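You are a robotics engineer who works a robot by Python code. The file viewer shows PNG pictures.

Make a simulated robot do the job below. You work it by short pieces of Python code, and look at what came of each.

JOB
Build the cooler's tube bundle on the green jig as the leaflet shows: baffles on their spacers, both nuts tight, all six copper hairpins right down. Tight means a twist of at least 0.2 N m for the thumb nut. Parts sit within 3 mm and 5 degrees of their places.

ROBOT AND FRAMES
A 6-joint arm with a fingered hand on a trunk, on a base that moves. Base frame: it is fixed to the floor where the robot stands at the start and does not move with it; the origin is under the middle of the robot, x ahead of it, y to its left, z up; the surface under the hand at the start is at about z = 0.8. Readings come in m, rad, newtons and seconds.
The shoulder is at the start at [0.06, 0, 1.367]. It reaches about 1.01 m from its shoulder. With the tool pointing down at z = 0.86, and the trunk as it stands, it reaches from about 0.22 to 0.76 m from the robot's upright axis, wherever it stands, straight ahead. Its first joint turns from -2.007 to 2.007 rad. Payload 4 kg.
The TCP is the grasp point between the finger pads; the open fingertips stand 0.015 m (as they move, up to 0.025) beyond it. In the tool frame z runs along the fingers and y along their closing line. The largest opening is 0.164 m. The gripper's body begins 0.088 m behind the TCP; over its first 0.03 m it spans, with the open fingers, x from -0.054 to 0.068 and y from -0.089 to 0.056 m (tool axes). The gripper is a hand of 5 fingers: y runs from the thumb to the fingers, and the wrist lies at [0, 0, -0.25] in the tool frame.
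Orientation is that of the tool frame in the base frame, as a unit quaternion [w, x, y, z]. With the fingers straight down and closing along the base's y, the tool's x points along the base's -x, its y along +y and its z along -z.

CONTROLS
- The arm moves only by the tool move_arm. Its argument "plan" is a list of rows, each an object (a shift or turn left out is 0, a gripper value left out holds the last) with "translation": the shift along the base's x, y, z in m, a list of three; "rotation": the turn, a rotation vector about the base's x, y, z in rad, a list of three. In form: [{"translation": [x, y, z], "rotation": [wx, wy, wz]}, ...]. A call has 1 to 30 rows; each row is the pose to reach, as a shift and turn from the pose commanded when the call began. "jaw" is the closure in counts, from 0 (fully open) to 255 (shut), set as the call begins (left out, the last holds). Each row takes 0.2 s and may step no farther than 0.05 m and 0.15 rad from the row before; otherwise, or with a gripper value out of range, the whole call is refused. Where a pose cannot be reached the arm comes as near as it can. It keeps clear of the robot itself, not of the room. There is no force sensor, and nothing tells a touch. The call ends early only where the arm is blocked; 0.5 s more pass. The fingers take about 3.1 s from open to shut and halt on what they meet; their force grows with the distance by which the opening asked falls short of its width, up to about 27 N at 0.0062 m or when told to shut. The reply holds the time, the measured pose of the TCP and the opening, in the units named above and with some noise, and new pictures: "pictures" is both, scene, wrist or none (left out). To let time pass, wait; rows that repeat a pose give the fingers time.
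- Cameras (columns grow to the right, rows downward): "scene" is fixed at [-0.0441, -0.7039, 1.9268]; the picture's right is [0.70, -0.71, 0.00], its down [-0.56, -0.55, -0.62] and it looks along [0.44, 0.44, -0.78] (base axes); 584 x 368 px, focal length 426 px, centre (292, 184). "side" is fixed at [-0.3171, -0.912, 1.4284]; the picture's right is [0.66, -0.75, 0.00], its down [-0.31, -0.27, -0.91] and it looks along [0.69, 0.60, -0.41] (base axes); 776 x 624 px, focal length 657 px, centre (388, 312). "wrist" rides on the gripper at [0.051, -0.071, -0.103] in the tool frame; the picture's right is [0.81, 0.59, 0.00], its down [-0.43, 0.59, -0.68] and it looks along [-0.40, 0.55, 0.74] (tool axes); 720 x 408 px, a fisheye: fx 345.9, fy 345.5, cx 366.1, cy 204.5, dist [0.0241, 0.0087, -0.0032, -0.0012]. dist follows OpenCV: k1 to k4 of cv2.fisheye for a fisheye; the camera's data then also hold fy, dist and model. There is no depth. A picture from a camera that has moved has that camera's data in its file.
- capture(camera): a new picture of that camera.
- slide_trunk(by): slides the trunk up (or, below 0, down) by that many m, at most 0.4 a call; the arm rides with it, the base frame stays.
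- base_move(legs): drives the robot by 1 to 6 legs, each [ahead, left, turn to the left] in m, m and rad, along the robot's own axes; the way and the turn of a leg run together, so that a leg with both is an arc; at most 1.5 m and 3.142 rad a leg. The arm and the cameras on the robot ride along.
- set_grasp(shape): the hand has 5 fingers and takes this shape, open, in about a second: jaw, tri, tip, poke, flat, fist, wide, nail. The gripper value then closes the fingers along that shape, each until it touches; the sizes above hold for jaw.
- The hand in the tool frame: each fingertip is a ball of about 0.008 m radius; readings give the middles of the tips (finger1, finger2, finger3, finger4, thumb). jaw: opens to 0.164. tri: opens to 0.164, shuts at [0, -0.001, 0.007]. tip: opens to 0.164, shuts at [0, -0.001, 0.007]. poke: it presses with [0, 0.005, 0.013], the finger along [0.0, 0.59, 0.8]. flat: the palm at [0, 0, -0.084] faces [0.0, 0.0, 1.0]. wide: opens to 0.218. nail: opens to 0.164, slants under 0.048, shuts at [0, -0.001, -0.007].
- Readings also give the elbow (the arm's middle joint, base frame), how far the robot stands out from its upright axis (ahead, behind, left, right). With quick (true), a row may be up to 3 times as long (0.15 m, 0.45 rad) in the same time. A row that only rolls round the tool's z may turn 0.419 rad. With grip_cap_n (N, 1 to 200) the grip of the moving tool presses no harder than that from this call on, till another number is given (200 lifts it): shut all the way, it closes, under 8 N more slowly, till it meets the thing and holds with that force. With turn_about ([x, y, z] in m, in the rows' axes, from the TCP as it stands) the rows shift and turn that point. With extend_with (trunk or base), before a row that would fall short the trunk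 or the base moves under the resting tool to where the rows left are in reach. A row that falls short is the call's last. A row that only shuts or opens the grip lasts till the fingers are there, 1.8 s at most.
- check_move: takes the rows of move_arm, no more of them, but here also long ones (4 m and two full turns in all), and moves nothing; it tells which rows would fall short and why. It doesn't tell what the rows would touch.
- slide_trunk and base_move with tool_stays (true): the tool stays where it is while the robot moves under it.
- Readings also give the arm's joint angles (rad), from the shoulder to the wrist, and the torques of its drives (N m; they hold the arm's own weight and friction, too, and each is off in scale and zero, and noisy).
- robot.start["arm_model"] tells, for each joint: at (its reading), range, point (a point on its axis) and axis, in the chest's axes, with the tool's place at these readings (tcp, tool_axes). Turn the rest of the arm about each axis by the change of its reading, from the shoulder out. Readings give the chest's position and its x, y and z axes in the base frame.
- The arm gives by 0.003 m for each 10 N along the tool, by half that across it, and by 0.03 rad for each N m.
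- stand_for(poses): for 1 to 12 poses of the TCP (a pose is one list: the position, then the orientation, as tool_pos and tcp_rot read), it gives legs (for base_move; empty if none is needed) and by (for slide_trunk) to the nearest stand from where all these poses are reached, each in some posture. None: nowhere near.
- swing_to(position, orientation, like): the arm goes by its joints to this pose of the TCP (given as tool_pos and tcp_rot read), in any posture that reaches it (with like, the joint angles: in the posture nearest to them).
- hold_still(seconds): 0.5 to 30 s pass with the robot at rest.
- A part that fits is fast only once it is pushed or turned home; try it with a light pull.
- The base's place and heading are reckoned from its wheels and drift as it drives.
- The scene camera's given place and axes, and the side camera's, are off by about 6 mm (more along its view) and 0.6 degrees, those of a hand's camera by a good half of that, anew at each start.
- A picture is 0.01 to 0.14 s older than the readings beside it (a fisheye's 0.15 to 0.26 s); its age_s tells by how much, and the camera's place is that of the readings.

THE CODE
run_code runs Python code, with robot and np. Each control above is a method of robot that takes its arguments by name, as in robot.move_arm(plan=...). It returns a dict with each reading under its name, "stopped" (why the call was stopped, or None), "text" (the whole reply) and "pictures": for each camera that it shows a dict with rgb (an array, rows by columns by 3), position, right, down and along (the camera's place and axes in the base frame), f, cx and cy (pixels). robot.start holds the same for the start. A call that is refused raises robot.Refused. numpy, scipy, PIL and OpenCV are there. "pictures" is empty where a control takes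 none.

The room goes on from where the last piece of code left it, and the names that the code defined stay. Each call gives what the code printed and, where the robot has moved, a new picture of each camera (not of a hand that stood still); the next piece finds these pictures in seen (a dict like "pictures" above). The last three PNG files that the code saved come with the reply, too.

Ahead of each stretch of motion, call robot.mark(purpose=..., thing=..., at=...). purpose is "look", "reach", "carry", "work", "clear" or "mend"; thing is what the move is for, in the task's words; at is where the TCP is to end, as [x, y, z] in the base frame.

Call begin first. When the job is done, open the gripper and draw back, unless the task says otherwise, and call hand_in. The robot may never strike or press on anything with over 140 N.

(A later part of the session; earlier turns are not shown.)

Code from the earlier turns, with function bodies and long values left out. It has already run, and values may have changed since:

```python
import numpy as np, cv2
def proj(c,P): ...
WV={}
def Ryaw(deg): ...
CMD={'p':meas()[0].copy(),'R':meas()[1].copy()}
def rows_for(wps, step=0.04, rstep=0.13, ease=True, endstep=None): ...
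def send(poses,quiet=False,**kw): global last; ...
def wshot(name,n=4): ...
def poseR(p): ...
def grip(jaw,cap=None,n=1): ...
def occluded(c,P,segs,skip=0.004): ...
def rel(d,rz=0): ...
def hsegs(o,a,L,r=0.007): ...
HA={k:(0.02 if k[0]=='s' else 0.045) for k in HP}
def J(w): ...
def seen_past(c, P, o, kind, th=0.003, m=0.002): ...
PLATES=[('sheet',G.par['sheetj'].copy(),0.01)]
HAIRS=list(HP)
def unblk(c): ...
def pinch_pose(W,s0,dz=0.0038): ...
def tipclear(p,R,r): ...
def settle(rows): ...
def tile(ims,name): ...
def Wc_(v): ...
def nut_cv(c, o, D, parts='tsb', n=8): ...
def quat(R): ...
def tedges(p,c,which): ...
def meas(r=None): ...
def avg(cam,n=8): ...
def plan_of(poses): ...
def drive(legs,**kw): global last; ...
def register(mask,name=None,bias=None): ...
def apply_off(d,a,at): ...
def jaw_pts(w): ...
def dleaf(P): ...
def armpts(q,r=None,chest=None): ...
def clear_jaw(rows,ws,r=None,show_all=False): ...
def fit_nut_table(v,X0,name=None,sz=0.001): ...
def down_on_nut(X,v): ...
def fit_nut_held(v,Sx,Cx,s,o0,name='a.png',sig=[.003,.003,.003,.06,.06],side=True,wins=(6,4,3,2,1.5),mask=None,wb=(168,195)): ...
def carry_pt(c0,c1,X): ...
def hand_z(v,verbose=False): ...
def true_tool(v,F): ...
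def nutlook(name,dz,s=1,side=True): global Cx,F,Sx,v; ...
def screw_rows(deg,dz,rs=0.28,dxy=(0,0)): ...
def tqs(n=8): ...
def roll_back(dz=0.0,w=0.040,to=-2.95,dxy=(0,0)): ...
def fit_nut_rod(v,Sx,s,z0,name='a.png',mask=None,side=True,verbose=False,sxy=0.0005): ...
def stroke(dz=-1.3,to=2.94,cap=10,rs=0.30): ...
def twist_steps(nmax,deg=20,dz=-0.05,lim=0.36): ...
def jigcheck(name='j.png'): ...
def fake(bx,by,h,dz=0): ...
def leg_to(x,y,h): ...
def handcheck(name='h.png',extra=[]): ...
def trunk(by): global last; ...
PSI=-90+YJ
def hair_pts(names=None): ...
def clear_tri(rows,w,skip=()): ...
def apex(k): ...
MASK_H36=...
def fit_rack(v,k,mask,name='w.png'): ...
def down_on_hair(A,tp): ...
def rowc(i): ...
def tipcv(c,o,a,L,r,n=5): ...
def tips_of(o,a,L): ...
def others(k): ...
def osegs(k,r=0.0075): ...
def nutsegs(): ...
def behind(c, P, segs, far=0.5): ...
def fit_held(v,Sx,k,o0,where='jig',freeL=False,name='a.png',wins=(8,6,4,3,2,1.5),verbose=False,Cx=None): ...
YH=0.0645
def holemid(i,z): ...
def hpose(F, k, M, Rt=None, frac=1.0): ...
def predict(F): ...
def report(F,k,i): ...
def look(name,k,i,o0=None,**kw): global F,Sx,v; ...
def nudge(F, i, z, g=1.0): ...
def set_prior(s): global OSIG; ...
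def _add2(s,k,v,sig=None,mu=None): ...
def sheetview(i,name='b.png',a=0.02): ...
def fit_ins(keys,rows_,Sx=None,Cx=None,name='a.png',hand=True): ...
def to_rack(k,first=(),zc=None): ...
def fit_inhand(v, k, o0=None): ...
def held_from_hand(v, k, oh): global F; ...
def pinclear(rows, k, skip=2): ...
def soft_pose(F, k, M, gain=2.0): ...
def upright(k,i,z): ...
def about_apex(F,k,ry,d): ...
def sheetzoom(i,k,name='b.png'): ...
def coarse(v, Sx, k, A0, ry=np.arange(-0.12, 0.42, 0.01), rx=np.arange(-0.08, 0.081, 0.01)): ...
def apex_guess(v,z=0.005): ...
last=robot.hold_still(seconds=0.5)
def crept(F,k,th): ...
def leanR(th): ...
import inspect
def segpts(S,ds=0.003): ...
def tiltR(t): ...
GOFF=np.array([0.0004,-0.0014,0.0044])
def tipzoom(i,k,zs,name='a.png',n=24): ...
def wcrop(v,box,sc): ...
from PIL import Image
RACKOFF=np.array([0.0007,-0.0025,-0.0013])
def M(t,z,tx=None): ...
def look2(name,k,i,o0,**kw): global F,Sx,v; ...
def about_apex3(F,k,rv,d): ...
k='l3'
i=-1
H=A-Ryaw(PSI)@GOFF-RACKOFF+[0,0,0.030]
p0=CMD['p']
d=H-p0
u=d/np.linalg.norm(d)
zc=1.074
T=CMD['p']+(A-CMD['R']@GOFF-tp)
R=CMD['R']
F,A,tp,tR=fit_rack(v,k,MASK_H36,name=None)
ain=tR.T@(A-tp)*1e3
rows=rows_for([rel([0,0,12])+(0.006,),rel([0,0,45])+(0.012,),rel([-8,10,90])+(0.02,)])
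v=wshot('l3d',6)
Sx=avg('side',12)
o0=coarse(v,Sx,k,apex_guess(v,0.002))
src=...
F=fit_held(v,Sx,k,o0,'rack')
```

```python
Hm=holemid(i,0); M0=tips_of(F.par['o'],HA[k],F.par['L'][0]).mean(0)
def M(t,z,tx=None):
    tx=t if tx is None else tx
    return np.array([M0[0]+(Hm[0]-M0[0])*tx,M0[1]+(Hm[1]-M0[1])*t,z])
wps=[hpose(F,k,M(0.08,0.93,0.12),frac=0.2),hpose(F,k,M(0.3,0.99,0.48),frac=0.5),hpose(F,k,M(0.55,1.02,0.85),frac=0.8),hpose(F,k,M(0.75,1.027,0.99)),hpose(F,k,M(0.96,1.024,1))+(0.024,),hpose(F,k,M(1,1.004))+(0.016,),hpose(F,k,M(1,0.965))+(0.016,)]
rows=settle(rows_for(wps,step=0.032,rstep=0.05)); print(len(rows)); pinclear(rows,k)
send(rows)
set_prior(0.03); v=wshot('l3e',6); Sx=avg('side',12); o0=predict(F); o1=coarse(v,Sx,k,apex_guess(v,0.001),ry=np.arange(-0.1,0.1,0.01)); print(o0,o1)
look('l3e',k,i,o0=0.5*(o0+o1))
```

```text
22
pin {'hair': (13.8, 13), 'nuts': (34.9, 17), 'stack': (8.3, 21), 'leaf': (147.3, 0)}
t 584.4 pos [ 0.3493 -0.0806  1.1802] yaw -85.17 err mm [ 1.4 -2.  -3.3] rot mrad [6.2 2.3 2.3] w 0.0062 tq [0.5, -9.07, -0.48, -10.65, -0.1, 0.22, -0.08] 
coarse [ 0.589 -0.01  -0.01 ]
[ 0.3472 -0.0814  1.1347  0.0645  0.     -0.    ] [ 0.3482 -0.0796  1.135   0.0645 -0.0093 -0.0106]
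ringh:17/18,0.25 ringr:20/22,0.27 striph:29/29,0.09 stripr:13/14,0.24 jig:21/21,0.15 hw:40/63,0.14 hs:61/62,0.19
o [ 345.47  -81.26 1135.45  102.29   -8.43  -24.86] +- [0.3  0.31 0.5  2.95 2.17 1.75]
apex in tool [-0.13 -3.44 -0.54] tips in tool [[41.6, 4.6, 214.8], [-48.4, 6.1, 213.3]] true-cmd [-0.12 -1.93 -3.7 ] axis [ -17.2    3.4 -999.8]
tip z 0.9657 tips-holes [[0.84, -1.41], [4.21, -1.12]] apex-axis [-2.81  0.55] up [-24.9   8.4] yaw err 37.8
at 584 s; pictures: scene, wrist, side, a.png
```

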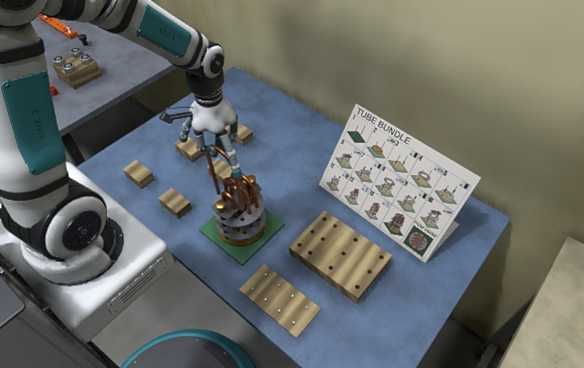

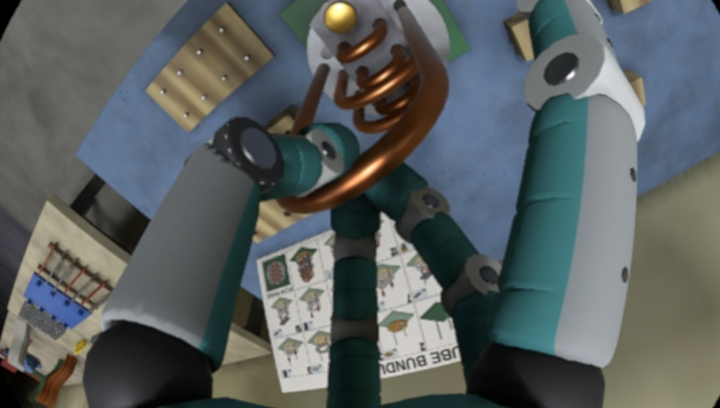

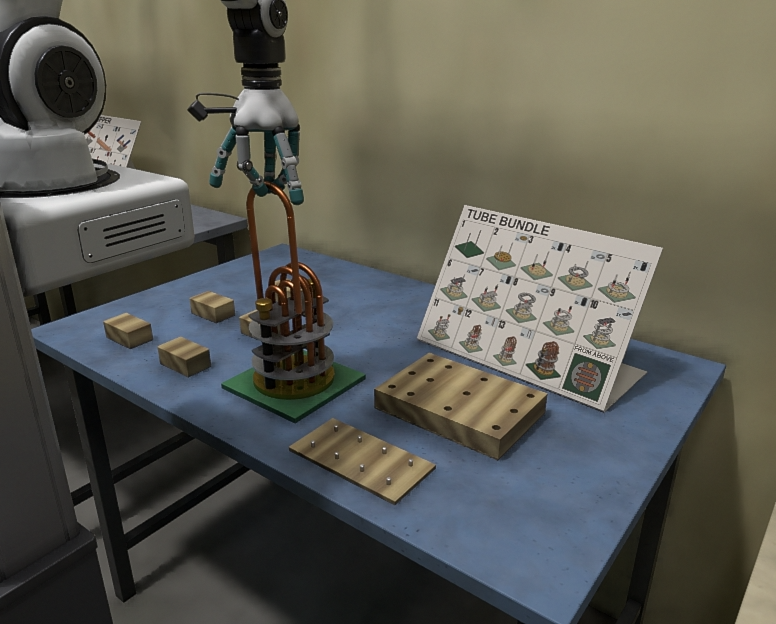

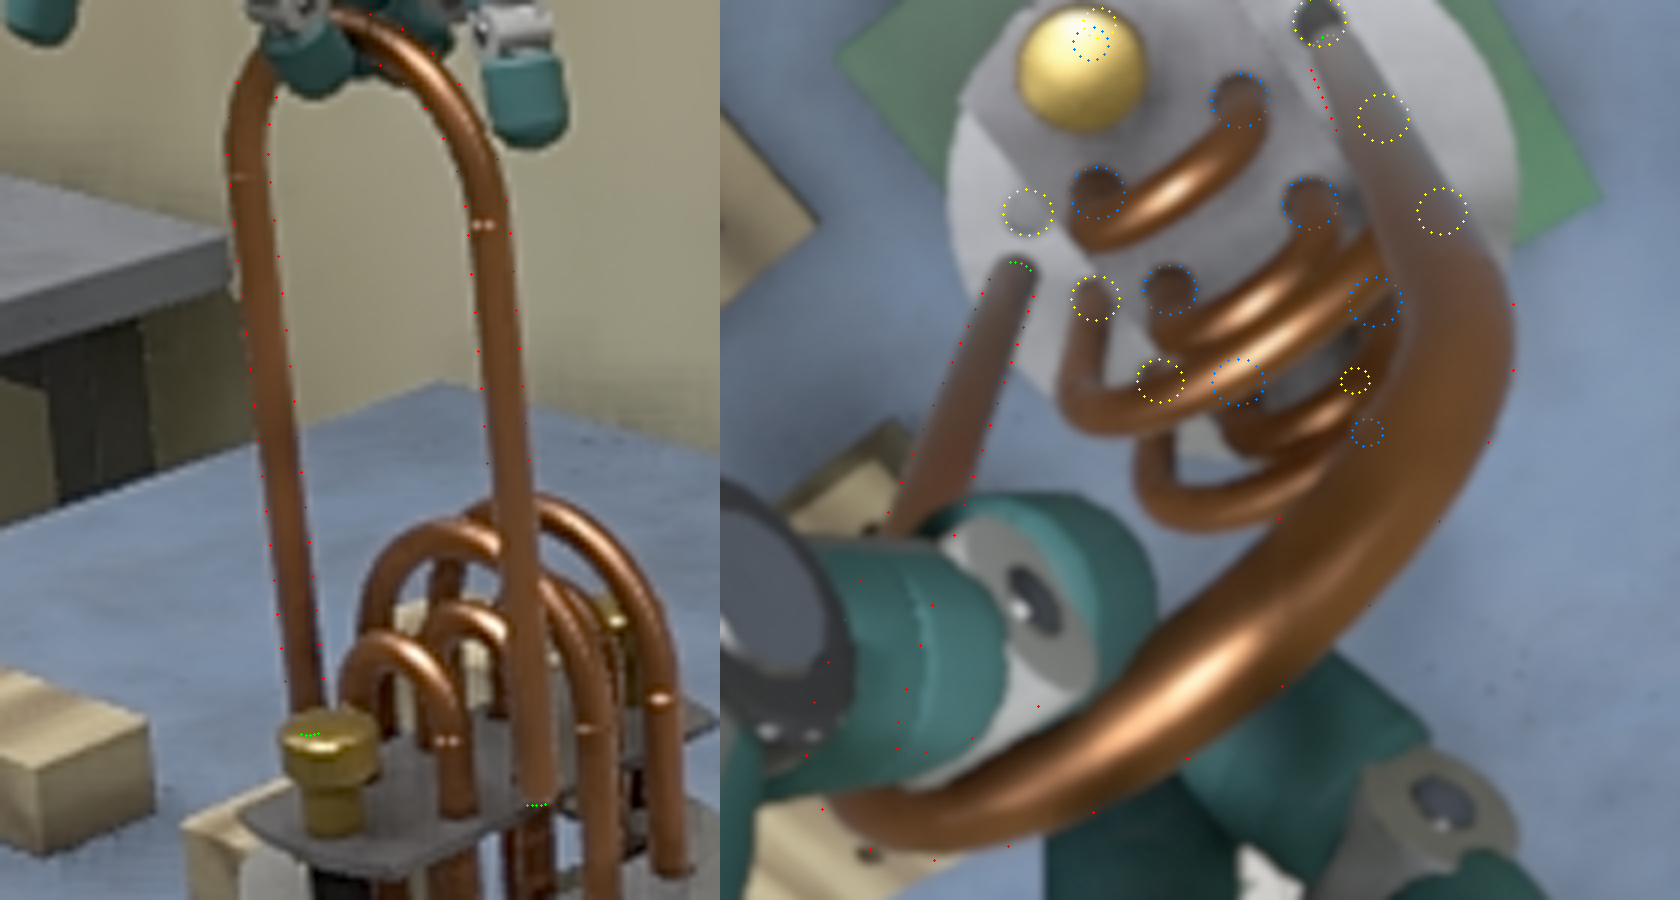

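```python
for dy in (0.0,0.012):
    oo=np.array([0.3462,-0.0805,1.1335,YH+dy,-0.003,-0.022]); set_prior(0.015); look2('l3e',k,i,oo)
```

```text
ringh:17/18,0.18 ringr:20/22,0.27 striph:29/29,0.11 stripr:13/14,0.21 jig:21/21,0.18 hw:38/62,0.19 hs:63/65,0.15
o [ 345.45  -81.2  1135.54  104.17  -10.64  -25.3 ] +- [0.3  0.3  0.46 3.01 2.33 1.67]
apex in tool [ 0.06 -3.53 -0.66] tips in tool [[41.2, 4.5, 214.8], [-48.7, 6.2, 213.1]] true-cmd [-0.05 -1.94 -3.74] axis [ -17.5    3.4 -999.8]
tip z 0.9658 tips-holes [[0.81, -1.73], [4.36, -1.42]] apex-axis [-2.85  0.71] up [-25.3  10.6] yaw err 39.7
ringh:18/19,0.18 ringr:21/23,0.19 striph:29/29,0.11 stripr:13/14,0.28 jig:21/21,0.17 hw:40/63,0.18 hs:61/63,0.10
o [ 345.56  -81.24 1135.28  108.37  -14.52  -25.3 ] +- [0.3  0.3  0.46 2.97 2.46 1.65]
apex in tool [ 0.16 -3.35 -0.37] tips in tool [[40.5, 4.4, 215.2], [-49.5, 6.5, 213.2]] true-cmd [-0.11 -1.93 -3.71] axis [ -17.4    3.6 -999.8]
tip z 0.9656 tips-holes [[0.74, -2.45], [4.65, -2.09]] apex-axis [-2.74  0.85] up [-25.3  14.5] yaw err 43.9
at 584 s; pictures: a.png
```

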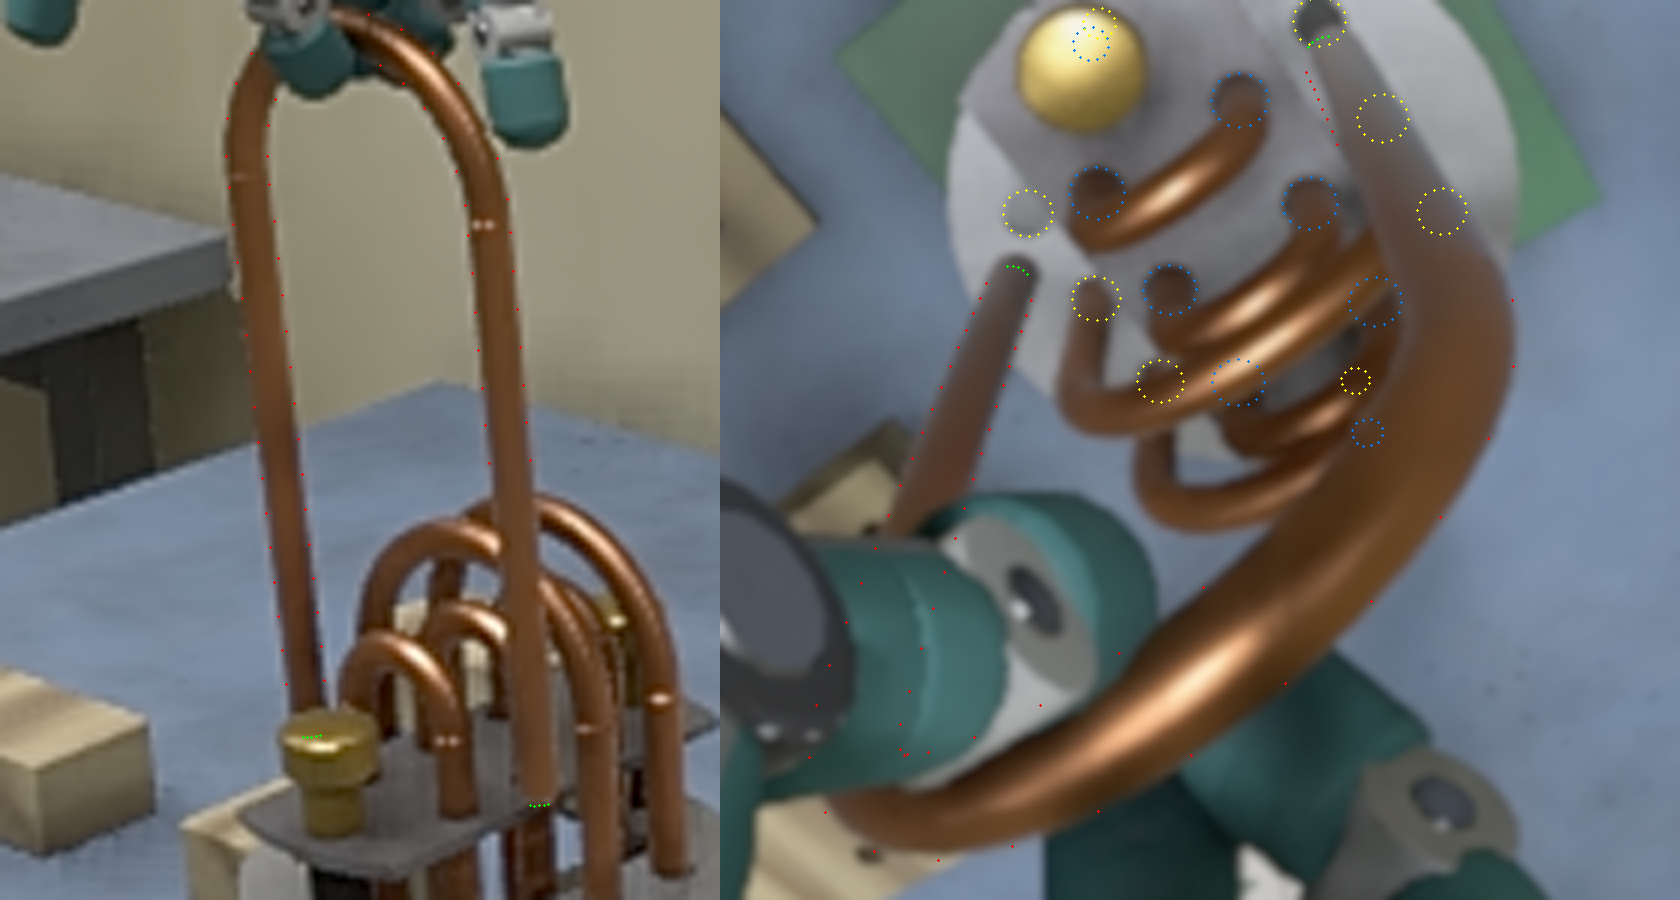

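```python
src2=src.replace("def fit_held(","def fit_held2(").replace("kw=vis(c0,hv(F.par,c0,0)[0],osegs(k)+nutsegs());","kw=KWF(c0,hv(F.par,c0,0)[0],o0,a,L0);")
exec(src2)
def KWF(c,P,o0,a,L0):
    uv=proj(c,P); keep=~occluded(c,P,hsegs(o0,a,L0,0.0045),skip=0.012)&~behind(c,P,osegs(k,0.0048))&~occluded(c,P,osegs(k,0.0075)+nutsegs(),skip=0.004)
    for kd,o,th in PLATES: keep&=seen_past(c,P,o,kd,th)
    # drop the inner edge of the left-hand leg where the strip's edge runs beside it
    R=poseR(o0); q=(P-o0[:3])@R; ax=proj(c,o0[:3]+np.c_[0*q[:,0],np.sign(q[:,1])*a,q[:,2]]@R.T)
    keep&=~((q[:,1]>0)&(q[:,2]<-0.02)&(uv[:,0]<ax[:,0]))
    return keep&(P[:,2]>0.822)
oo=np.array([0.3462,-0.0805,1.1335,YH+0.005,-0.003,-0.022]); set_prior(0.015)
F=fit_held2(v,Sx,k,oo,wins=(4,3,2,1.5,1.5)); F.cmd=(CMD['p'].copy(),CMD['R'].copy()); report(F,k,i)
Image.fromarray(np.hstack([wcrop(WV['l3d'],(300,0,460,130),5),wcrop(v,(300,0,460,130),5)])).save('b.png')
```

```text
ringh:18/19,0.16 ringr:21/23,0.23 striph:29/29,0.10 stripr:13/14,0.29 jig:21/21,0.16 hw:40/72,0.18 hs:63/65,0.10
o [ 345.54  -81.16 1135.25  109.87  -15.91  -25.17] +- [0.3  0.28 0.44 2.85 2.67 1.62]
apex in tool [ 0.38 -3.42 -0.45] tips in tool [[40.4, 4.3, 215.2], [-49.6, 6.5, 213.0]] true-cmd [-0.04 -2.   -3.82] axis [ -17.6    3.8 -999.8]
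tip z 0.9655 tips-holes [[0.63, -2.61], [4.68, -2.24]] apex-axis [-2.75  0.99] up [-25.2  15.9] yaw err 45.4
at 584 s; pictures: a.png, b.png
```

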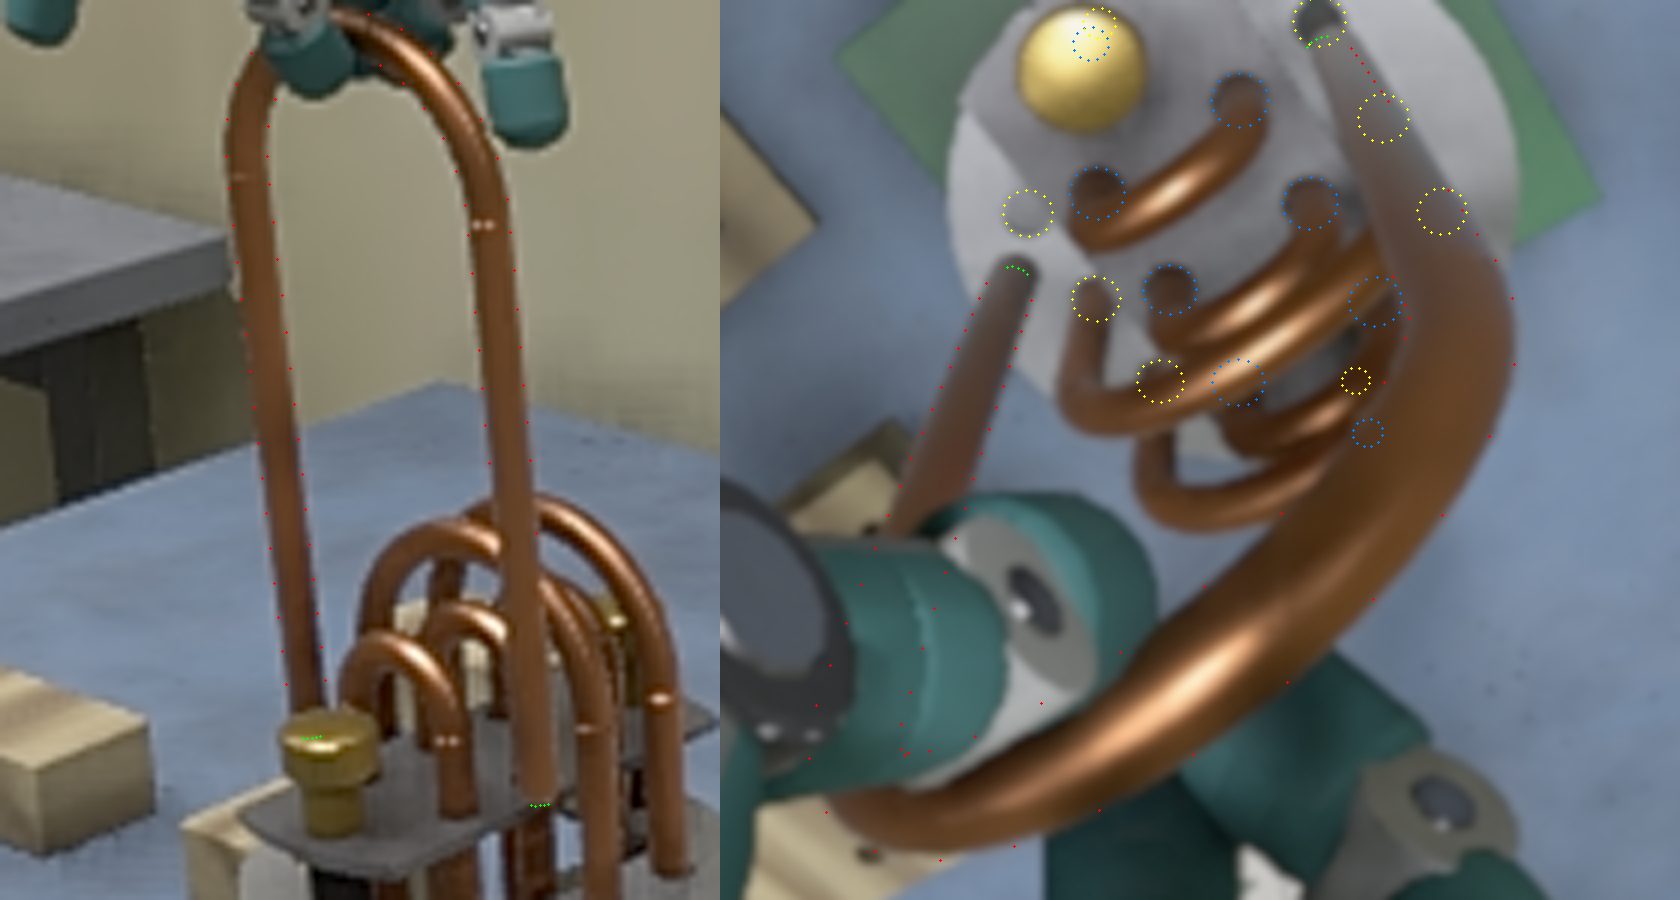

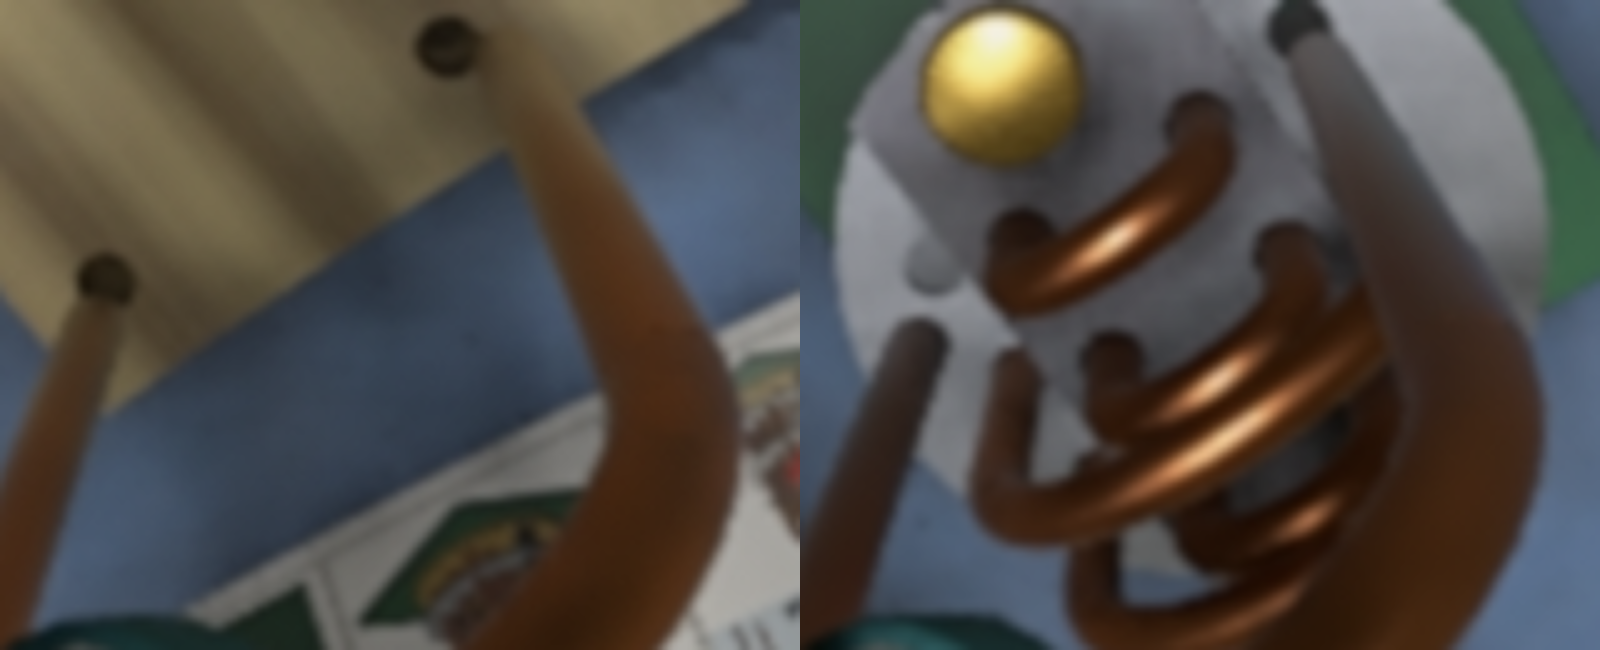

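```python
F.par['o']=np.array([0.3459,-0.0808,1.1345,YH+0.036,-0.006,-0.025]); report(F,k,i)
Fc=crept(F,k,-0.003)
rows=settle(rows_for([hpose(Fc,k,holemid(i,0.955)+[0.0006,-0.0002,0],frac=0.6),hpose(Fc,k,holemid(i,0.9278)+[0.0003,-0.0002,0])],step=0.011,rstep=0.018)); print(len(rows))
send(rows)
set_prior(0.012); look2('l3f',k,i,upright(k,i,0.9278)); tipzoom(i,k,0.9226,'b.png')
```

```text
tip z 0.9648 tips-holes [[1.37, -0.52], [4.59, -0.25]] apex-axis [-2.39  0.9 ] up [-25.   6.] yaw err 36.0
8
t 586.0 pos [ 0.3517 -0.0819  1.1458] yaw -87.37 err mm [ 1.2 -2.1 -0.8] rot mrad [ 7.1  2.8 -0.1] w 0.0061 tq [-0.06, -10.71, -0.55, -8.73, 0.04, 0.2, -0.03] 
ringh:4/4,0.24 ringr:22/22,0.13 striph:29/29,0.09 stripr:18/21,0.39 jig:23/23,0.27 hw:38/60,0.09 hs:49/50,0.11
o [ 347.18  -82.44 1098.84   72.85   -7.76    3.91] +- [0.27 0.3  0.46 2.92 2.13 1.92]
apex in tool [-0.27 -2.79  0.5 ] tips in tool [[40.5, 4.3, 216.0], [-49.5, 6.6, 214.2]] true-cmd [-0.41 -1.94 -2.35] axis [ -43.    10.2 -999. ]
tip z 0.9290 tips-holes [[-1.02, -2.35], [-0.27, -2.3]] apex-axis [ 0.19 -0.66] up [3.9 7.8] yaw err 8.3
at 586 s; pictures: scene, wrist, side, a.png, b.png
```

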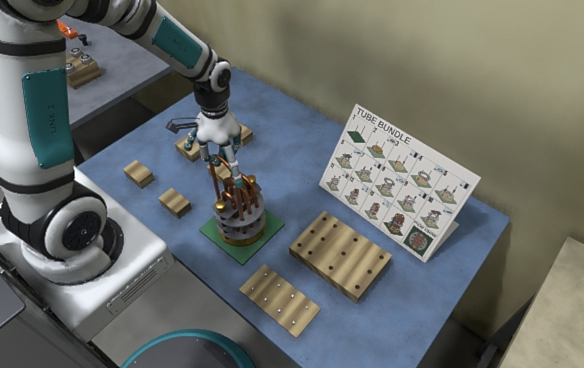

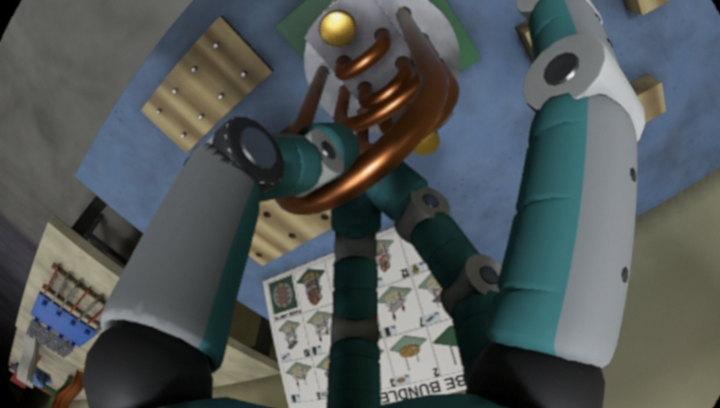

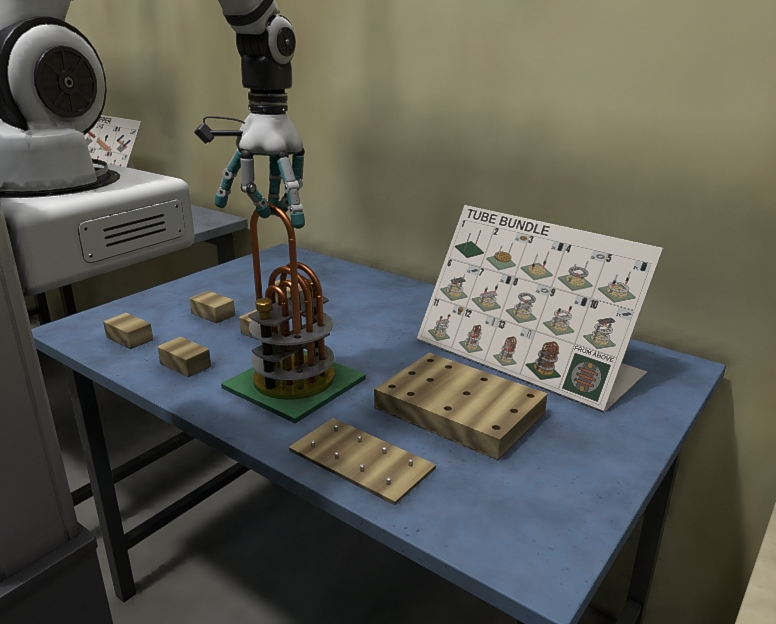

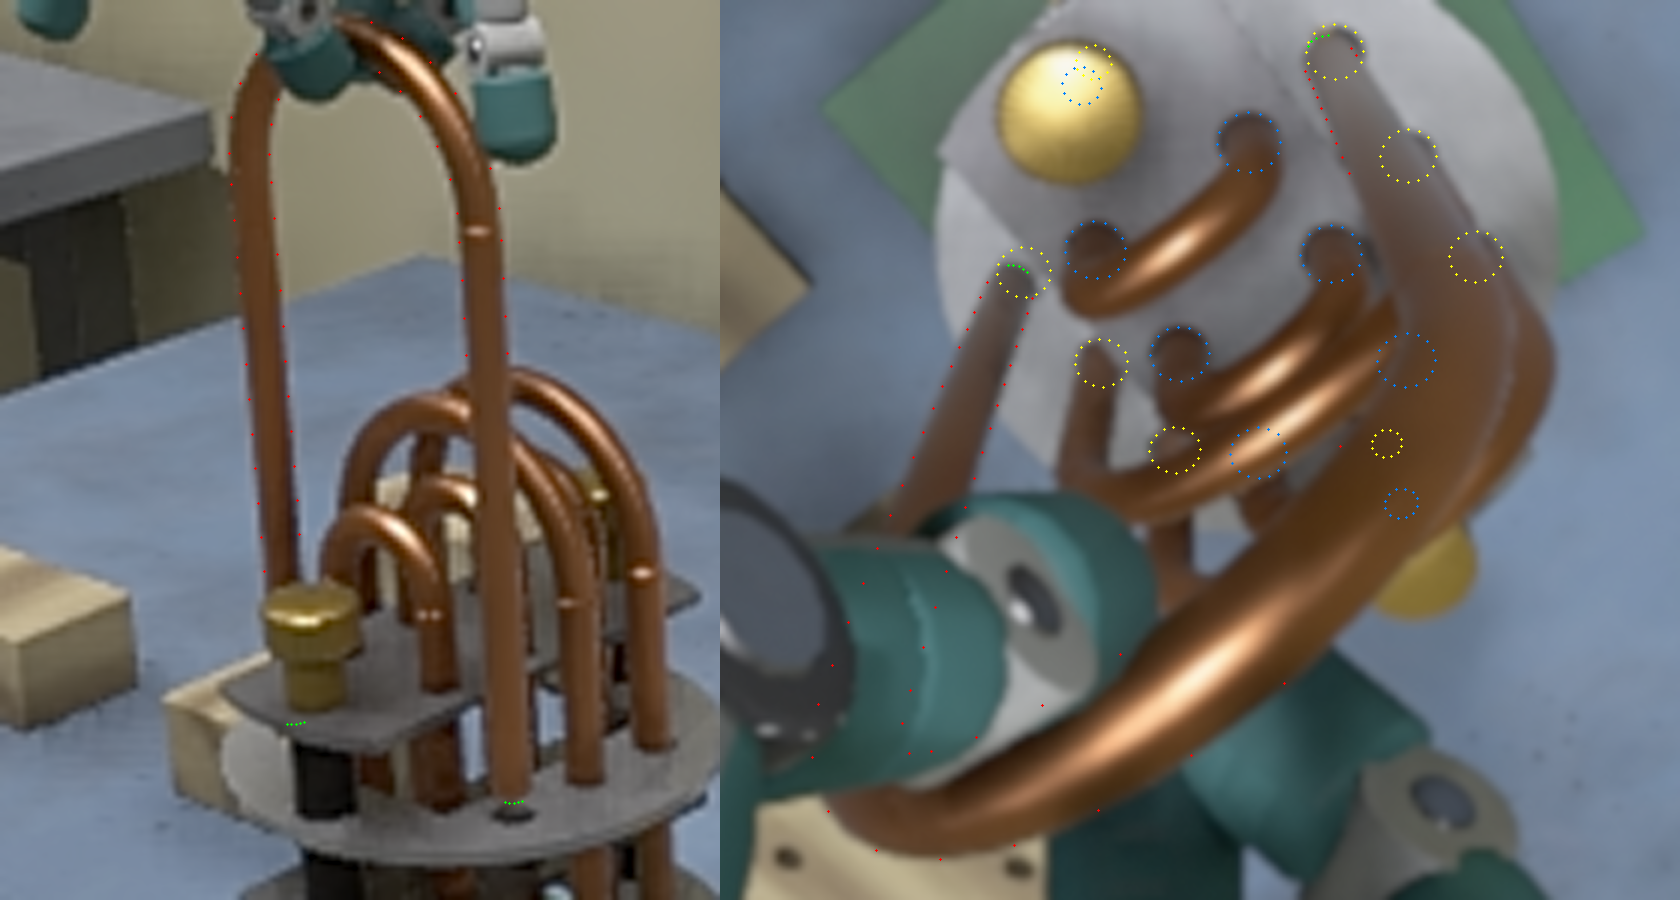

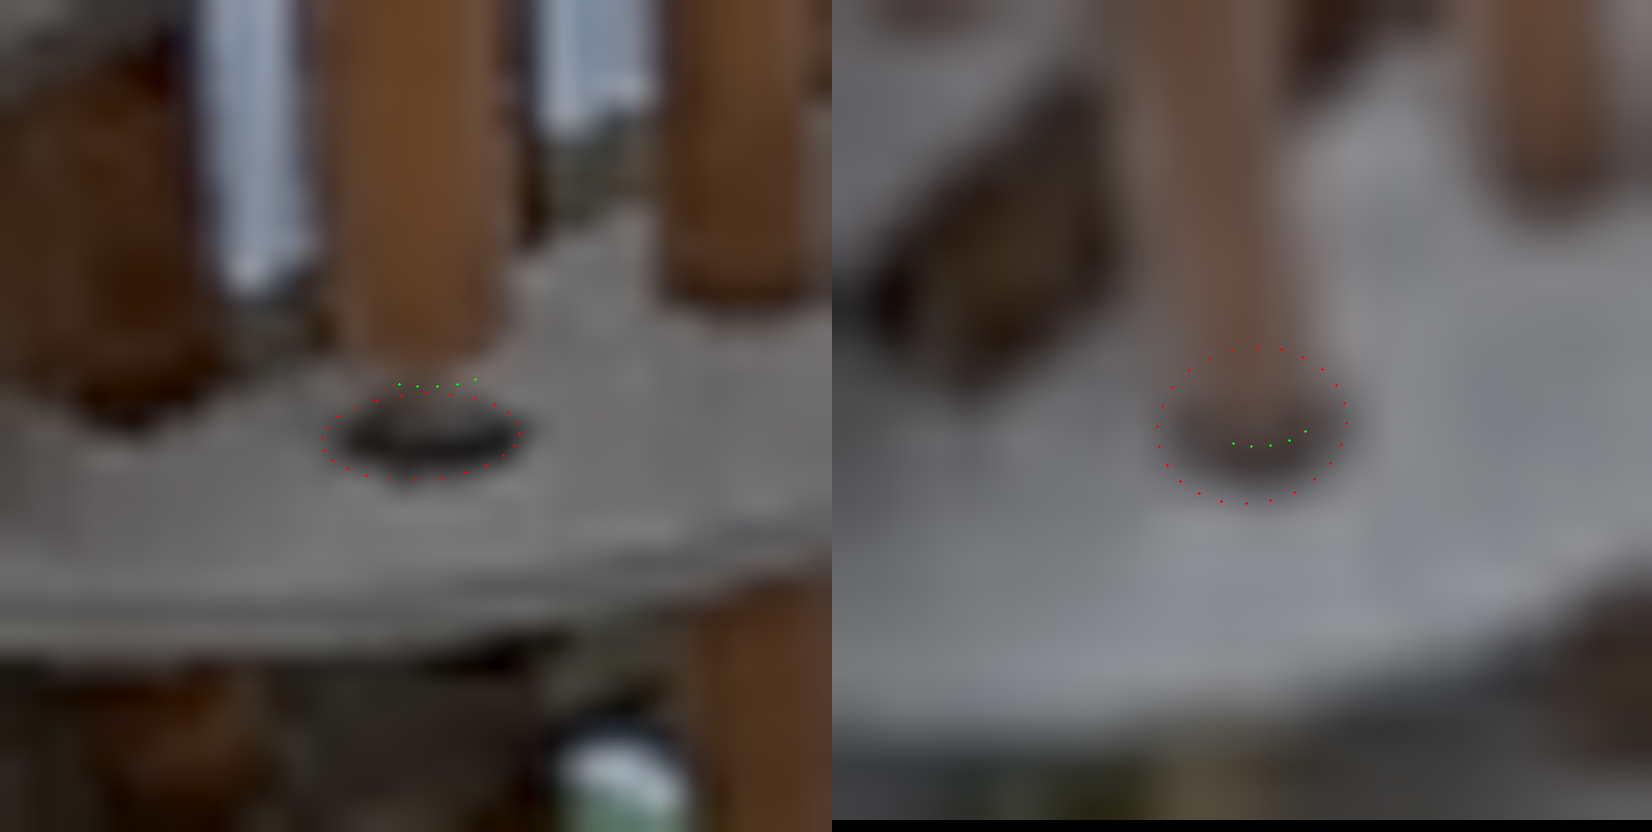

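```python
send(settle([rel([0.2,0.5,-1.8]),rel([0.3,0.8,-3.6])]))
o0=predict(F); look2('l3g',k,i,o0); tipzoom(i,k,0.9226,'b.png')
```

```text
t 587.1 pos [ 0.3521 -0.0812  1.1411] yaw -87.29 err mm [ 1.2 -2.2 -1.9] rot mrad [5.7 4.2 1.4] w 0.0061 tq [-0.36, -9.96, -0.44, -10.31, -0.03, 0.13, -0.01] 
ringh:5/5,0.23 ringr:21/21,0.08 striph:27/27,0.19 stripr:15/22,0.44 jig:23/24,0.19 hw:38/61,0.11 hs:47/48,0.14
o [ 347.36  -81.66 1095.4    76.4    -6.2     3.71] +- [0.28 0.3  0.46 3.14 2.15 2.  ]
apex in tool [-0.37 -2.62  0.69] tips in tool [[40.8, 4.5, 216.1], [-49.1, 7.4, 214.4]] true-cmd [-0.7  -1.95 -1.99] axis [ -44.4    9.6 -999. ]
tip z 0.9256 tips-holes [[-0.96, -1.32], [0.11, -1.24]] apex-axis [0.37 0.05] up [3.7 6.2] yaw err 11.9
at 587 s; pictures: scene, wrist, side, a.png, b.png
```

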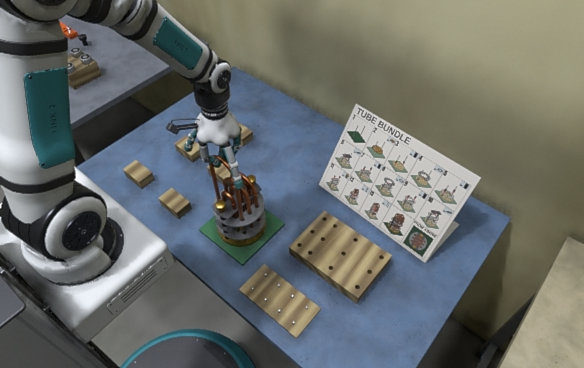

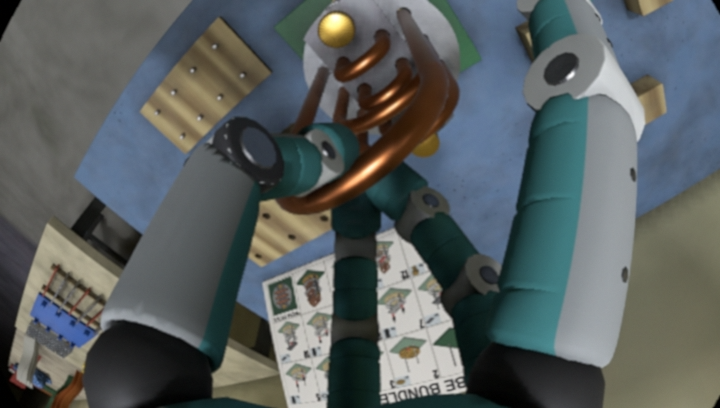

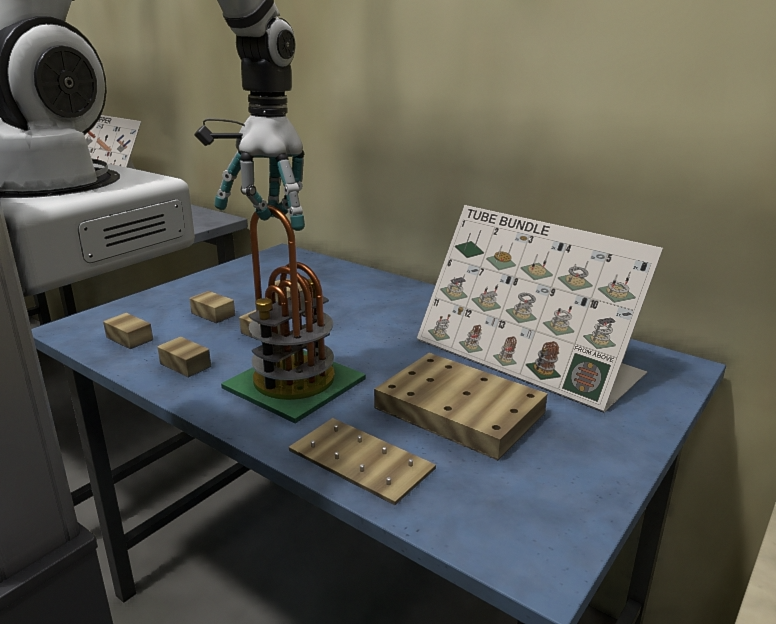

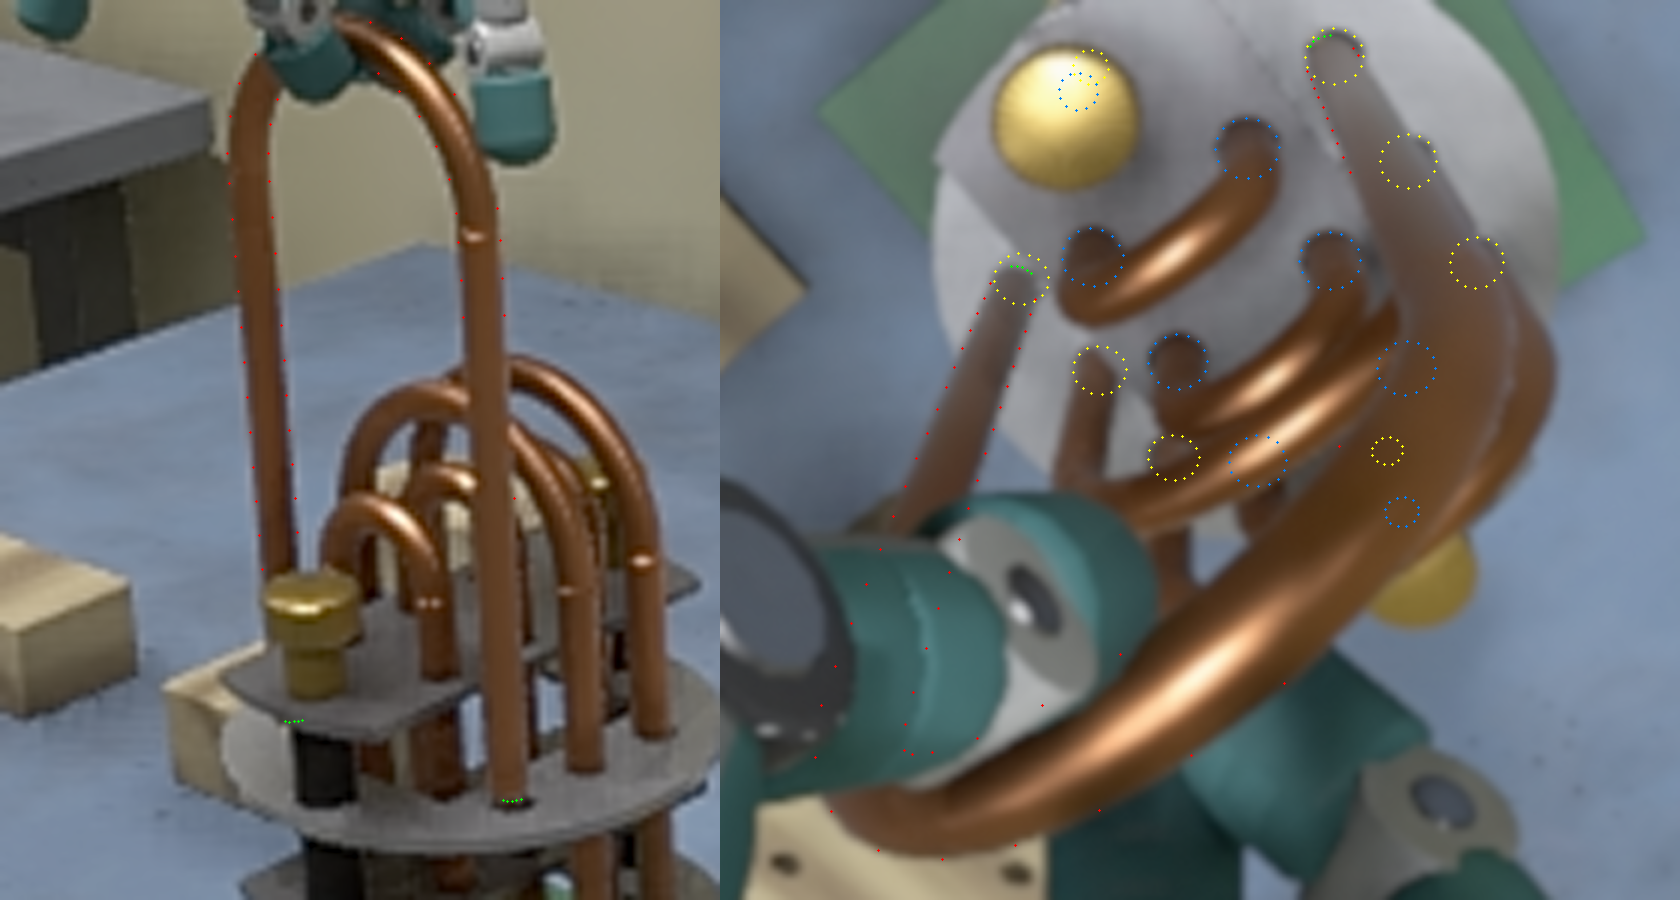

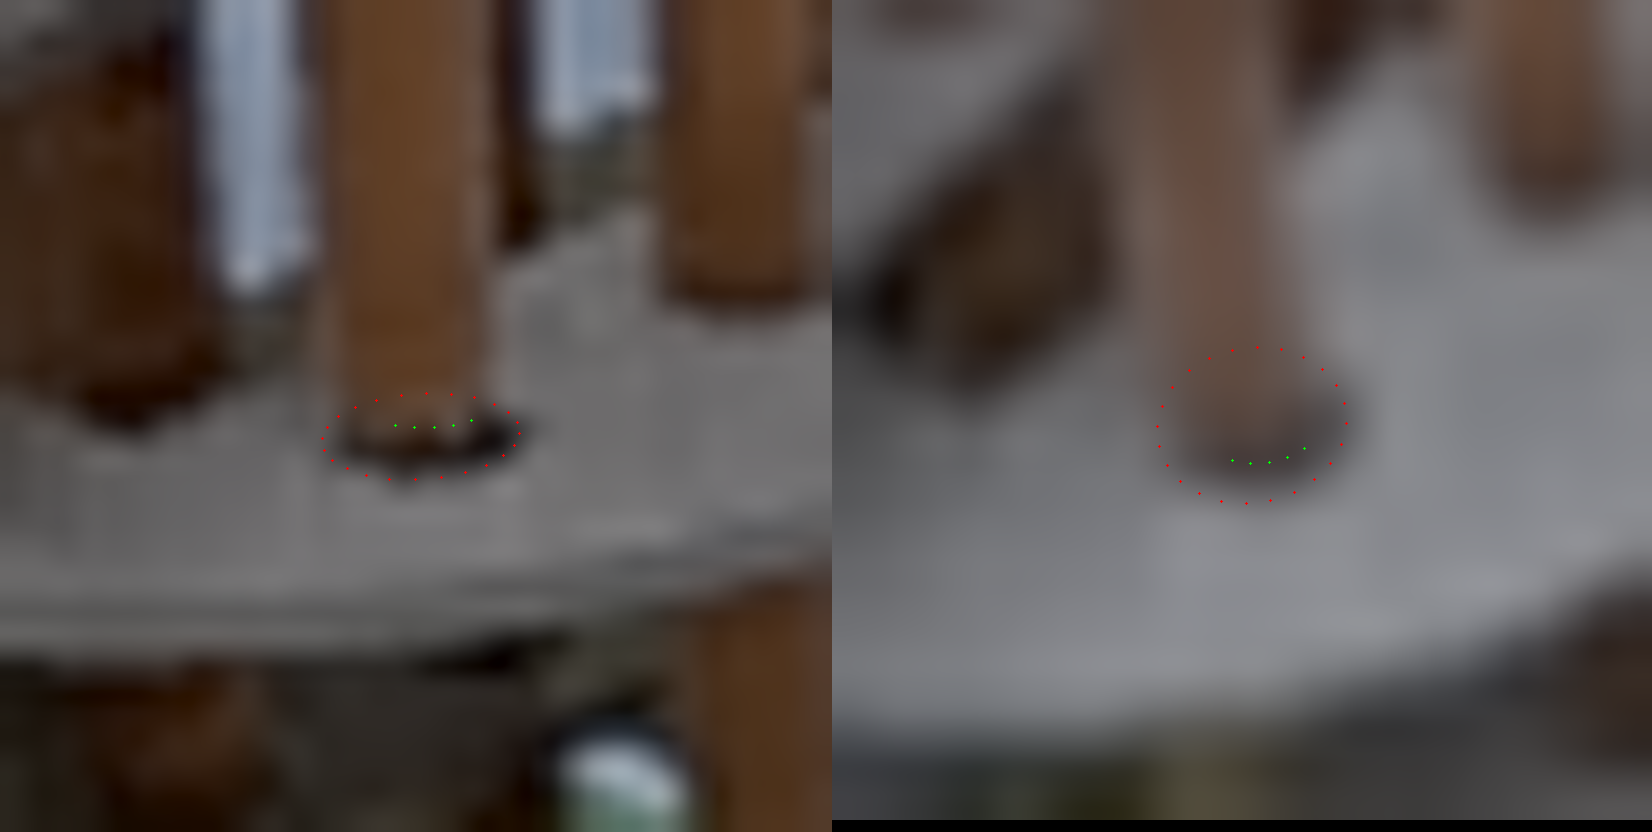

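```python
send(settle([rel([0.7,0.15,-0.8],-0.25),rel([0.8,0.2,-3.0],-0.3),rel([0.8,0.2,-6],-0.3),rel([0.8,0.2,-9],-0.3)]))
set_prior(0.01); o0=predict(F); look2('l3h',k,i,o0)
```

```text
t 588.6 pos [ 0.3522 -0.0806  1.1324] yaw -87.85 err mm [ 0.5 -1.8 -1.6] rot mrad [ 4.2  2.8 -3.3] w 0.0061 tq [0.34, -10.75, -0.21, -8.56, -0.05, 0.21, -0.07] 
ringh:7/7,0.48 ringr:22/22,0.11 striph:27/27,0.15 stripr:17/19,0.41 jig:22/23,0.16 hw:35/56,0.06 hs:41/44,0.10
o [ 348.23  -81.49 1086.26   56.59   -8.58    2.  ] +- [0.27 0.29 0.46 3.28 2.24 2.04]
apex in tool [-0.18 -3.09  0.17] tips in tool [[40.5, 5.2, 215.7], [-49.5, 6.7, 213.8]] true-cmd [-0.26 -2.06 -2.67] axis [ -44.8    9.8 -998.9]
tip z 0.9165 tips-holes [[1.09, -1.5], [0.38, -1.54]] apex-axis [1.16 0.33] up [2.  8.6] yaw err -7.9
at 589 s; pictures: scene, wrist, side, a.png
```

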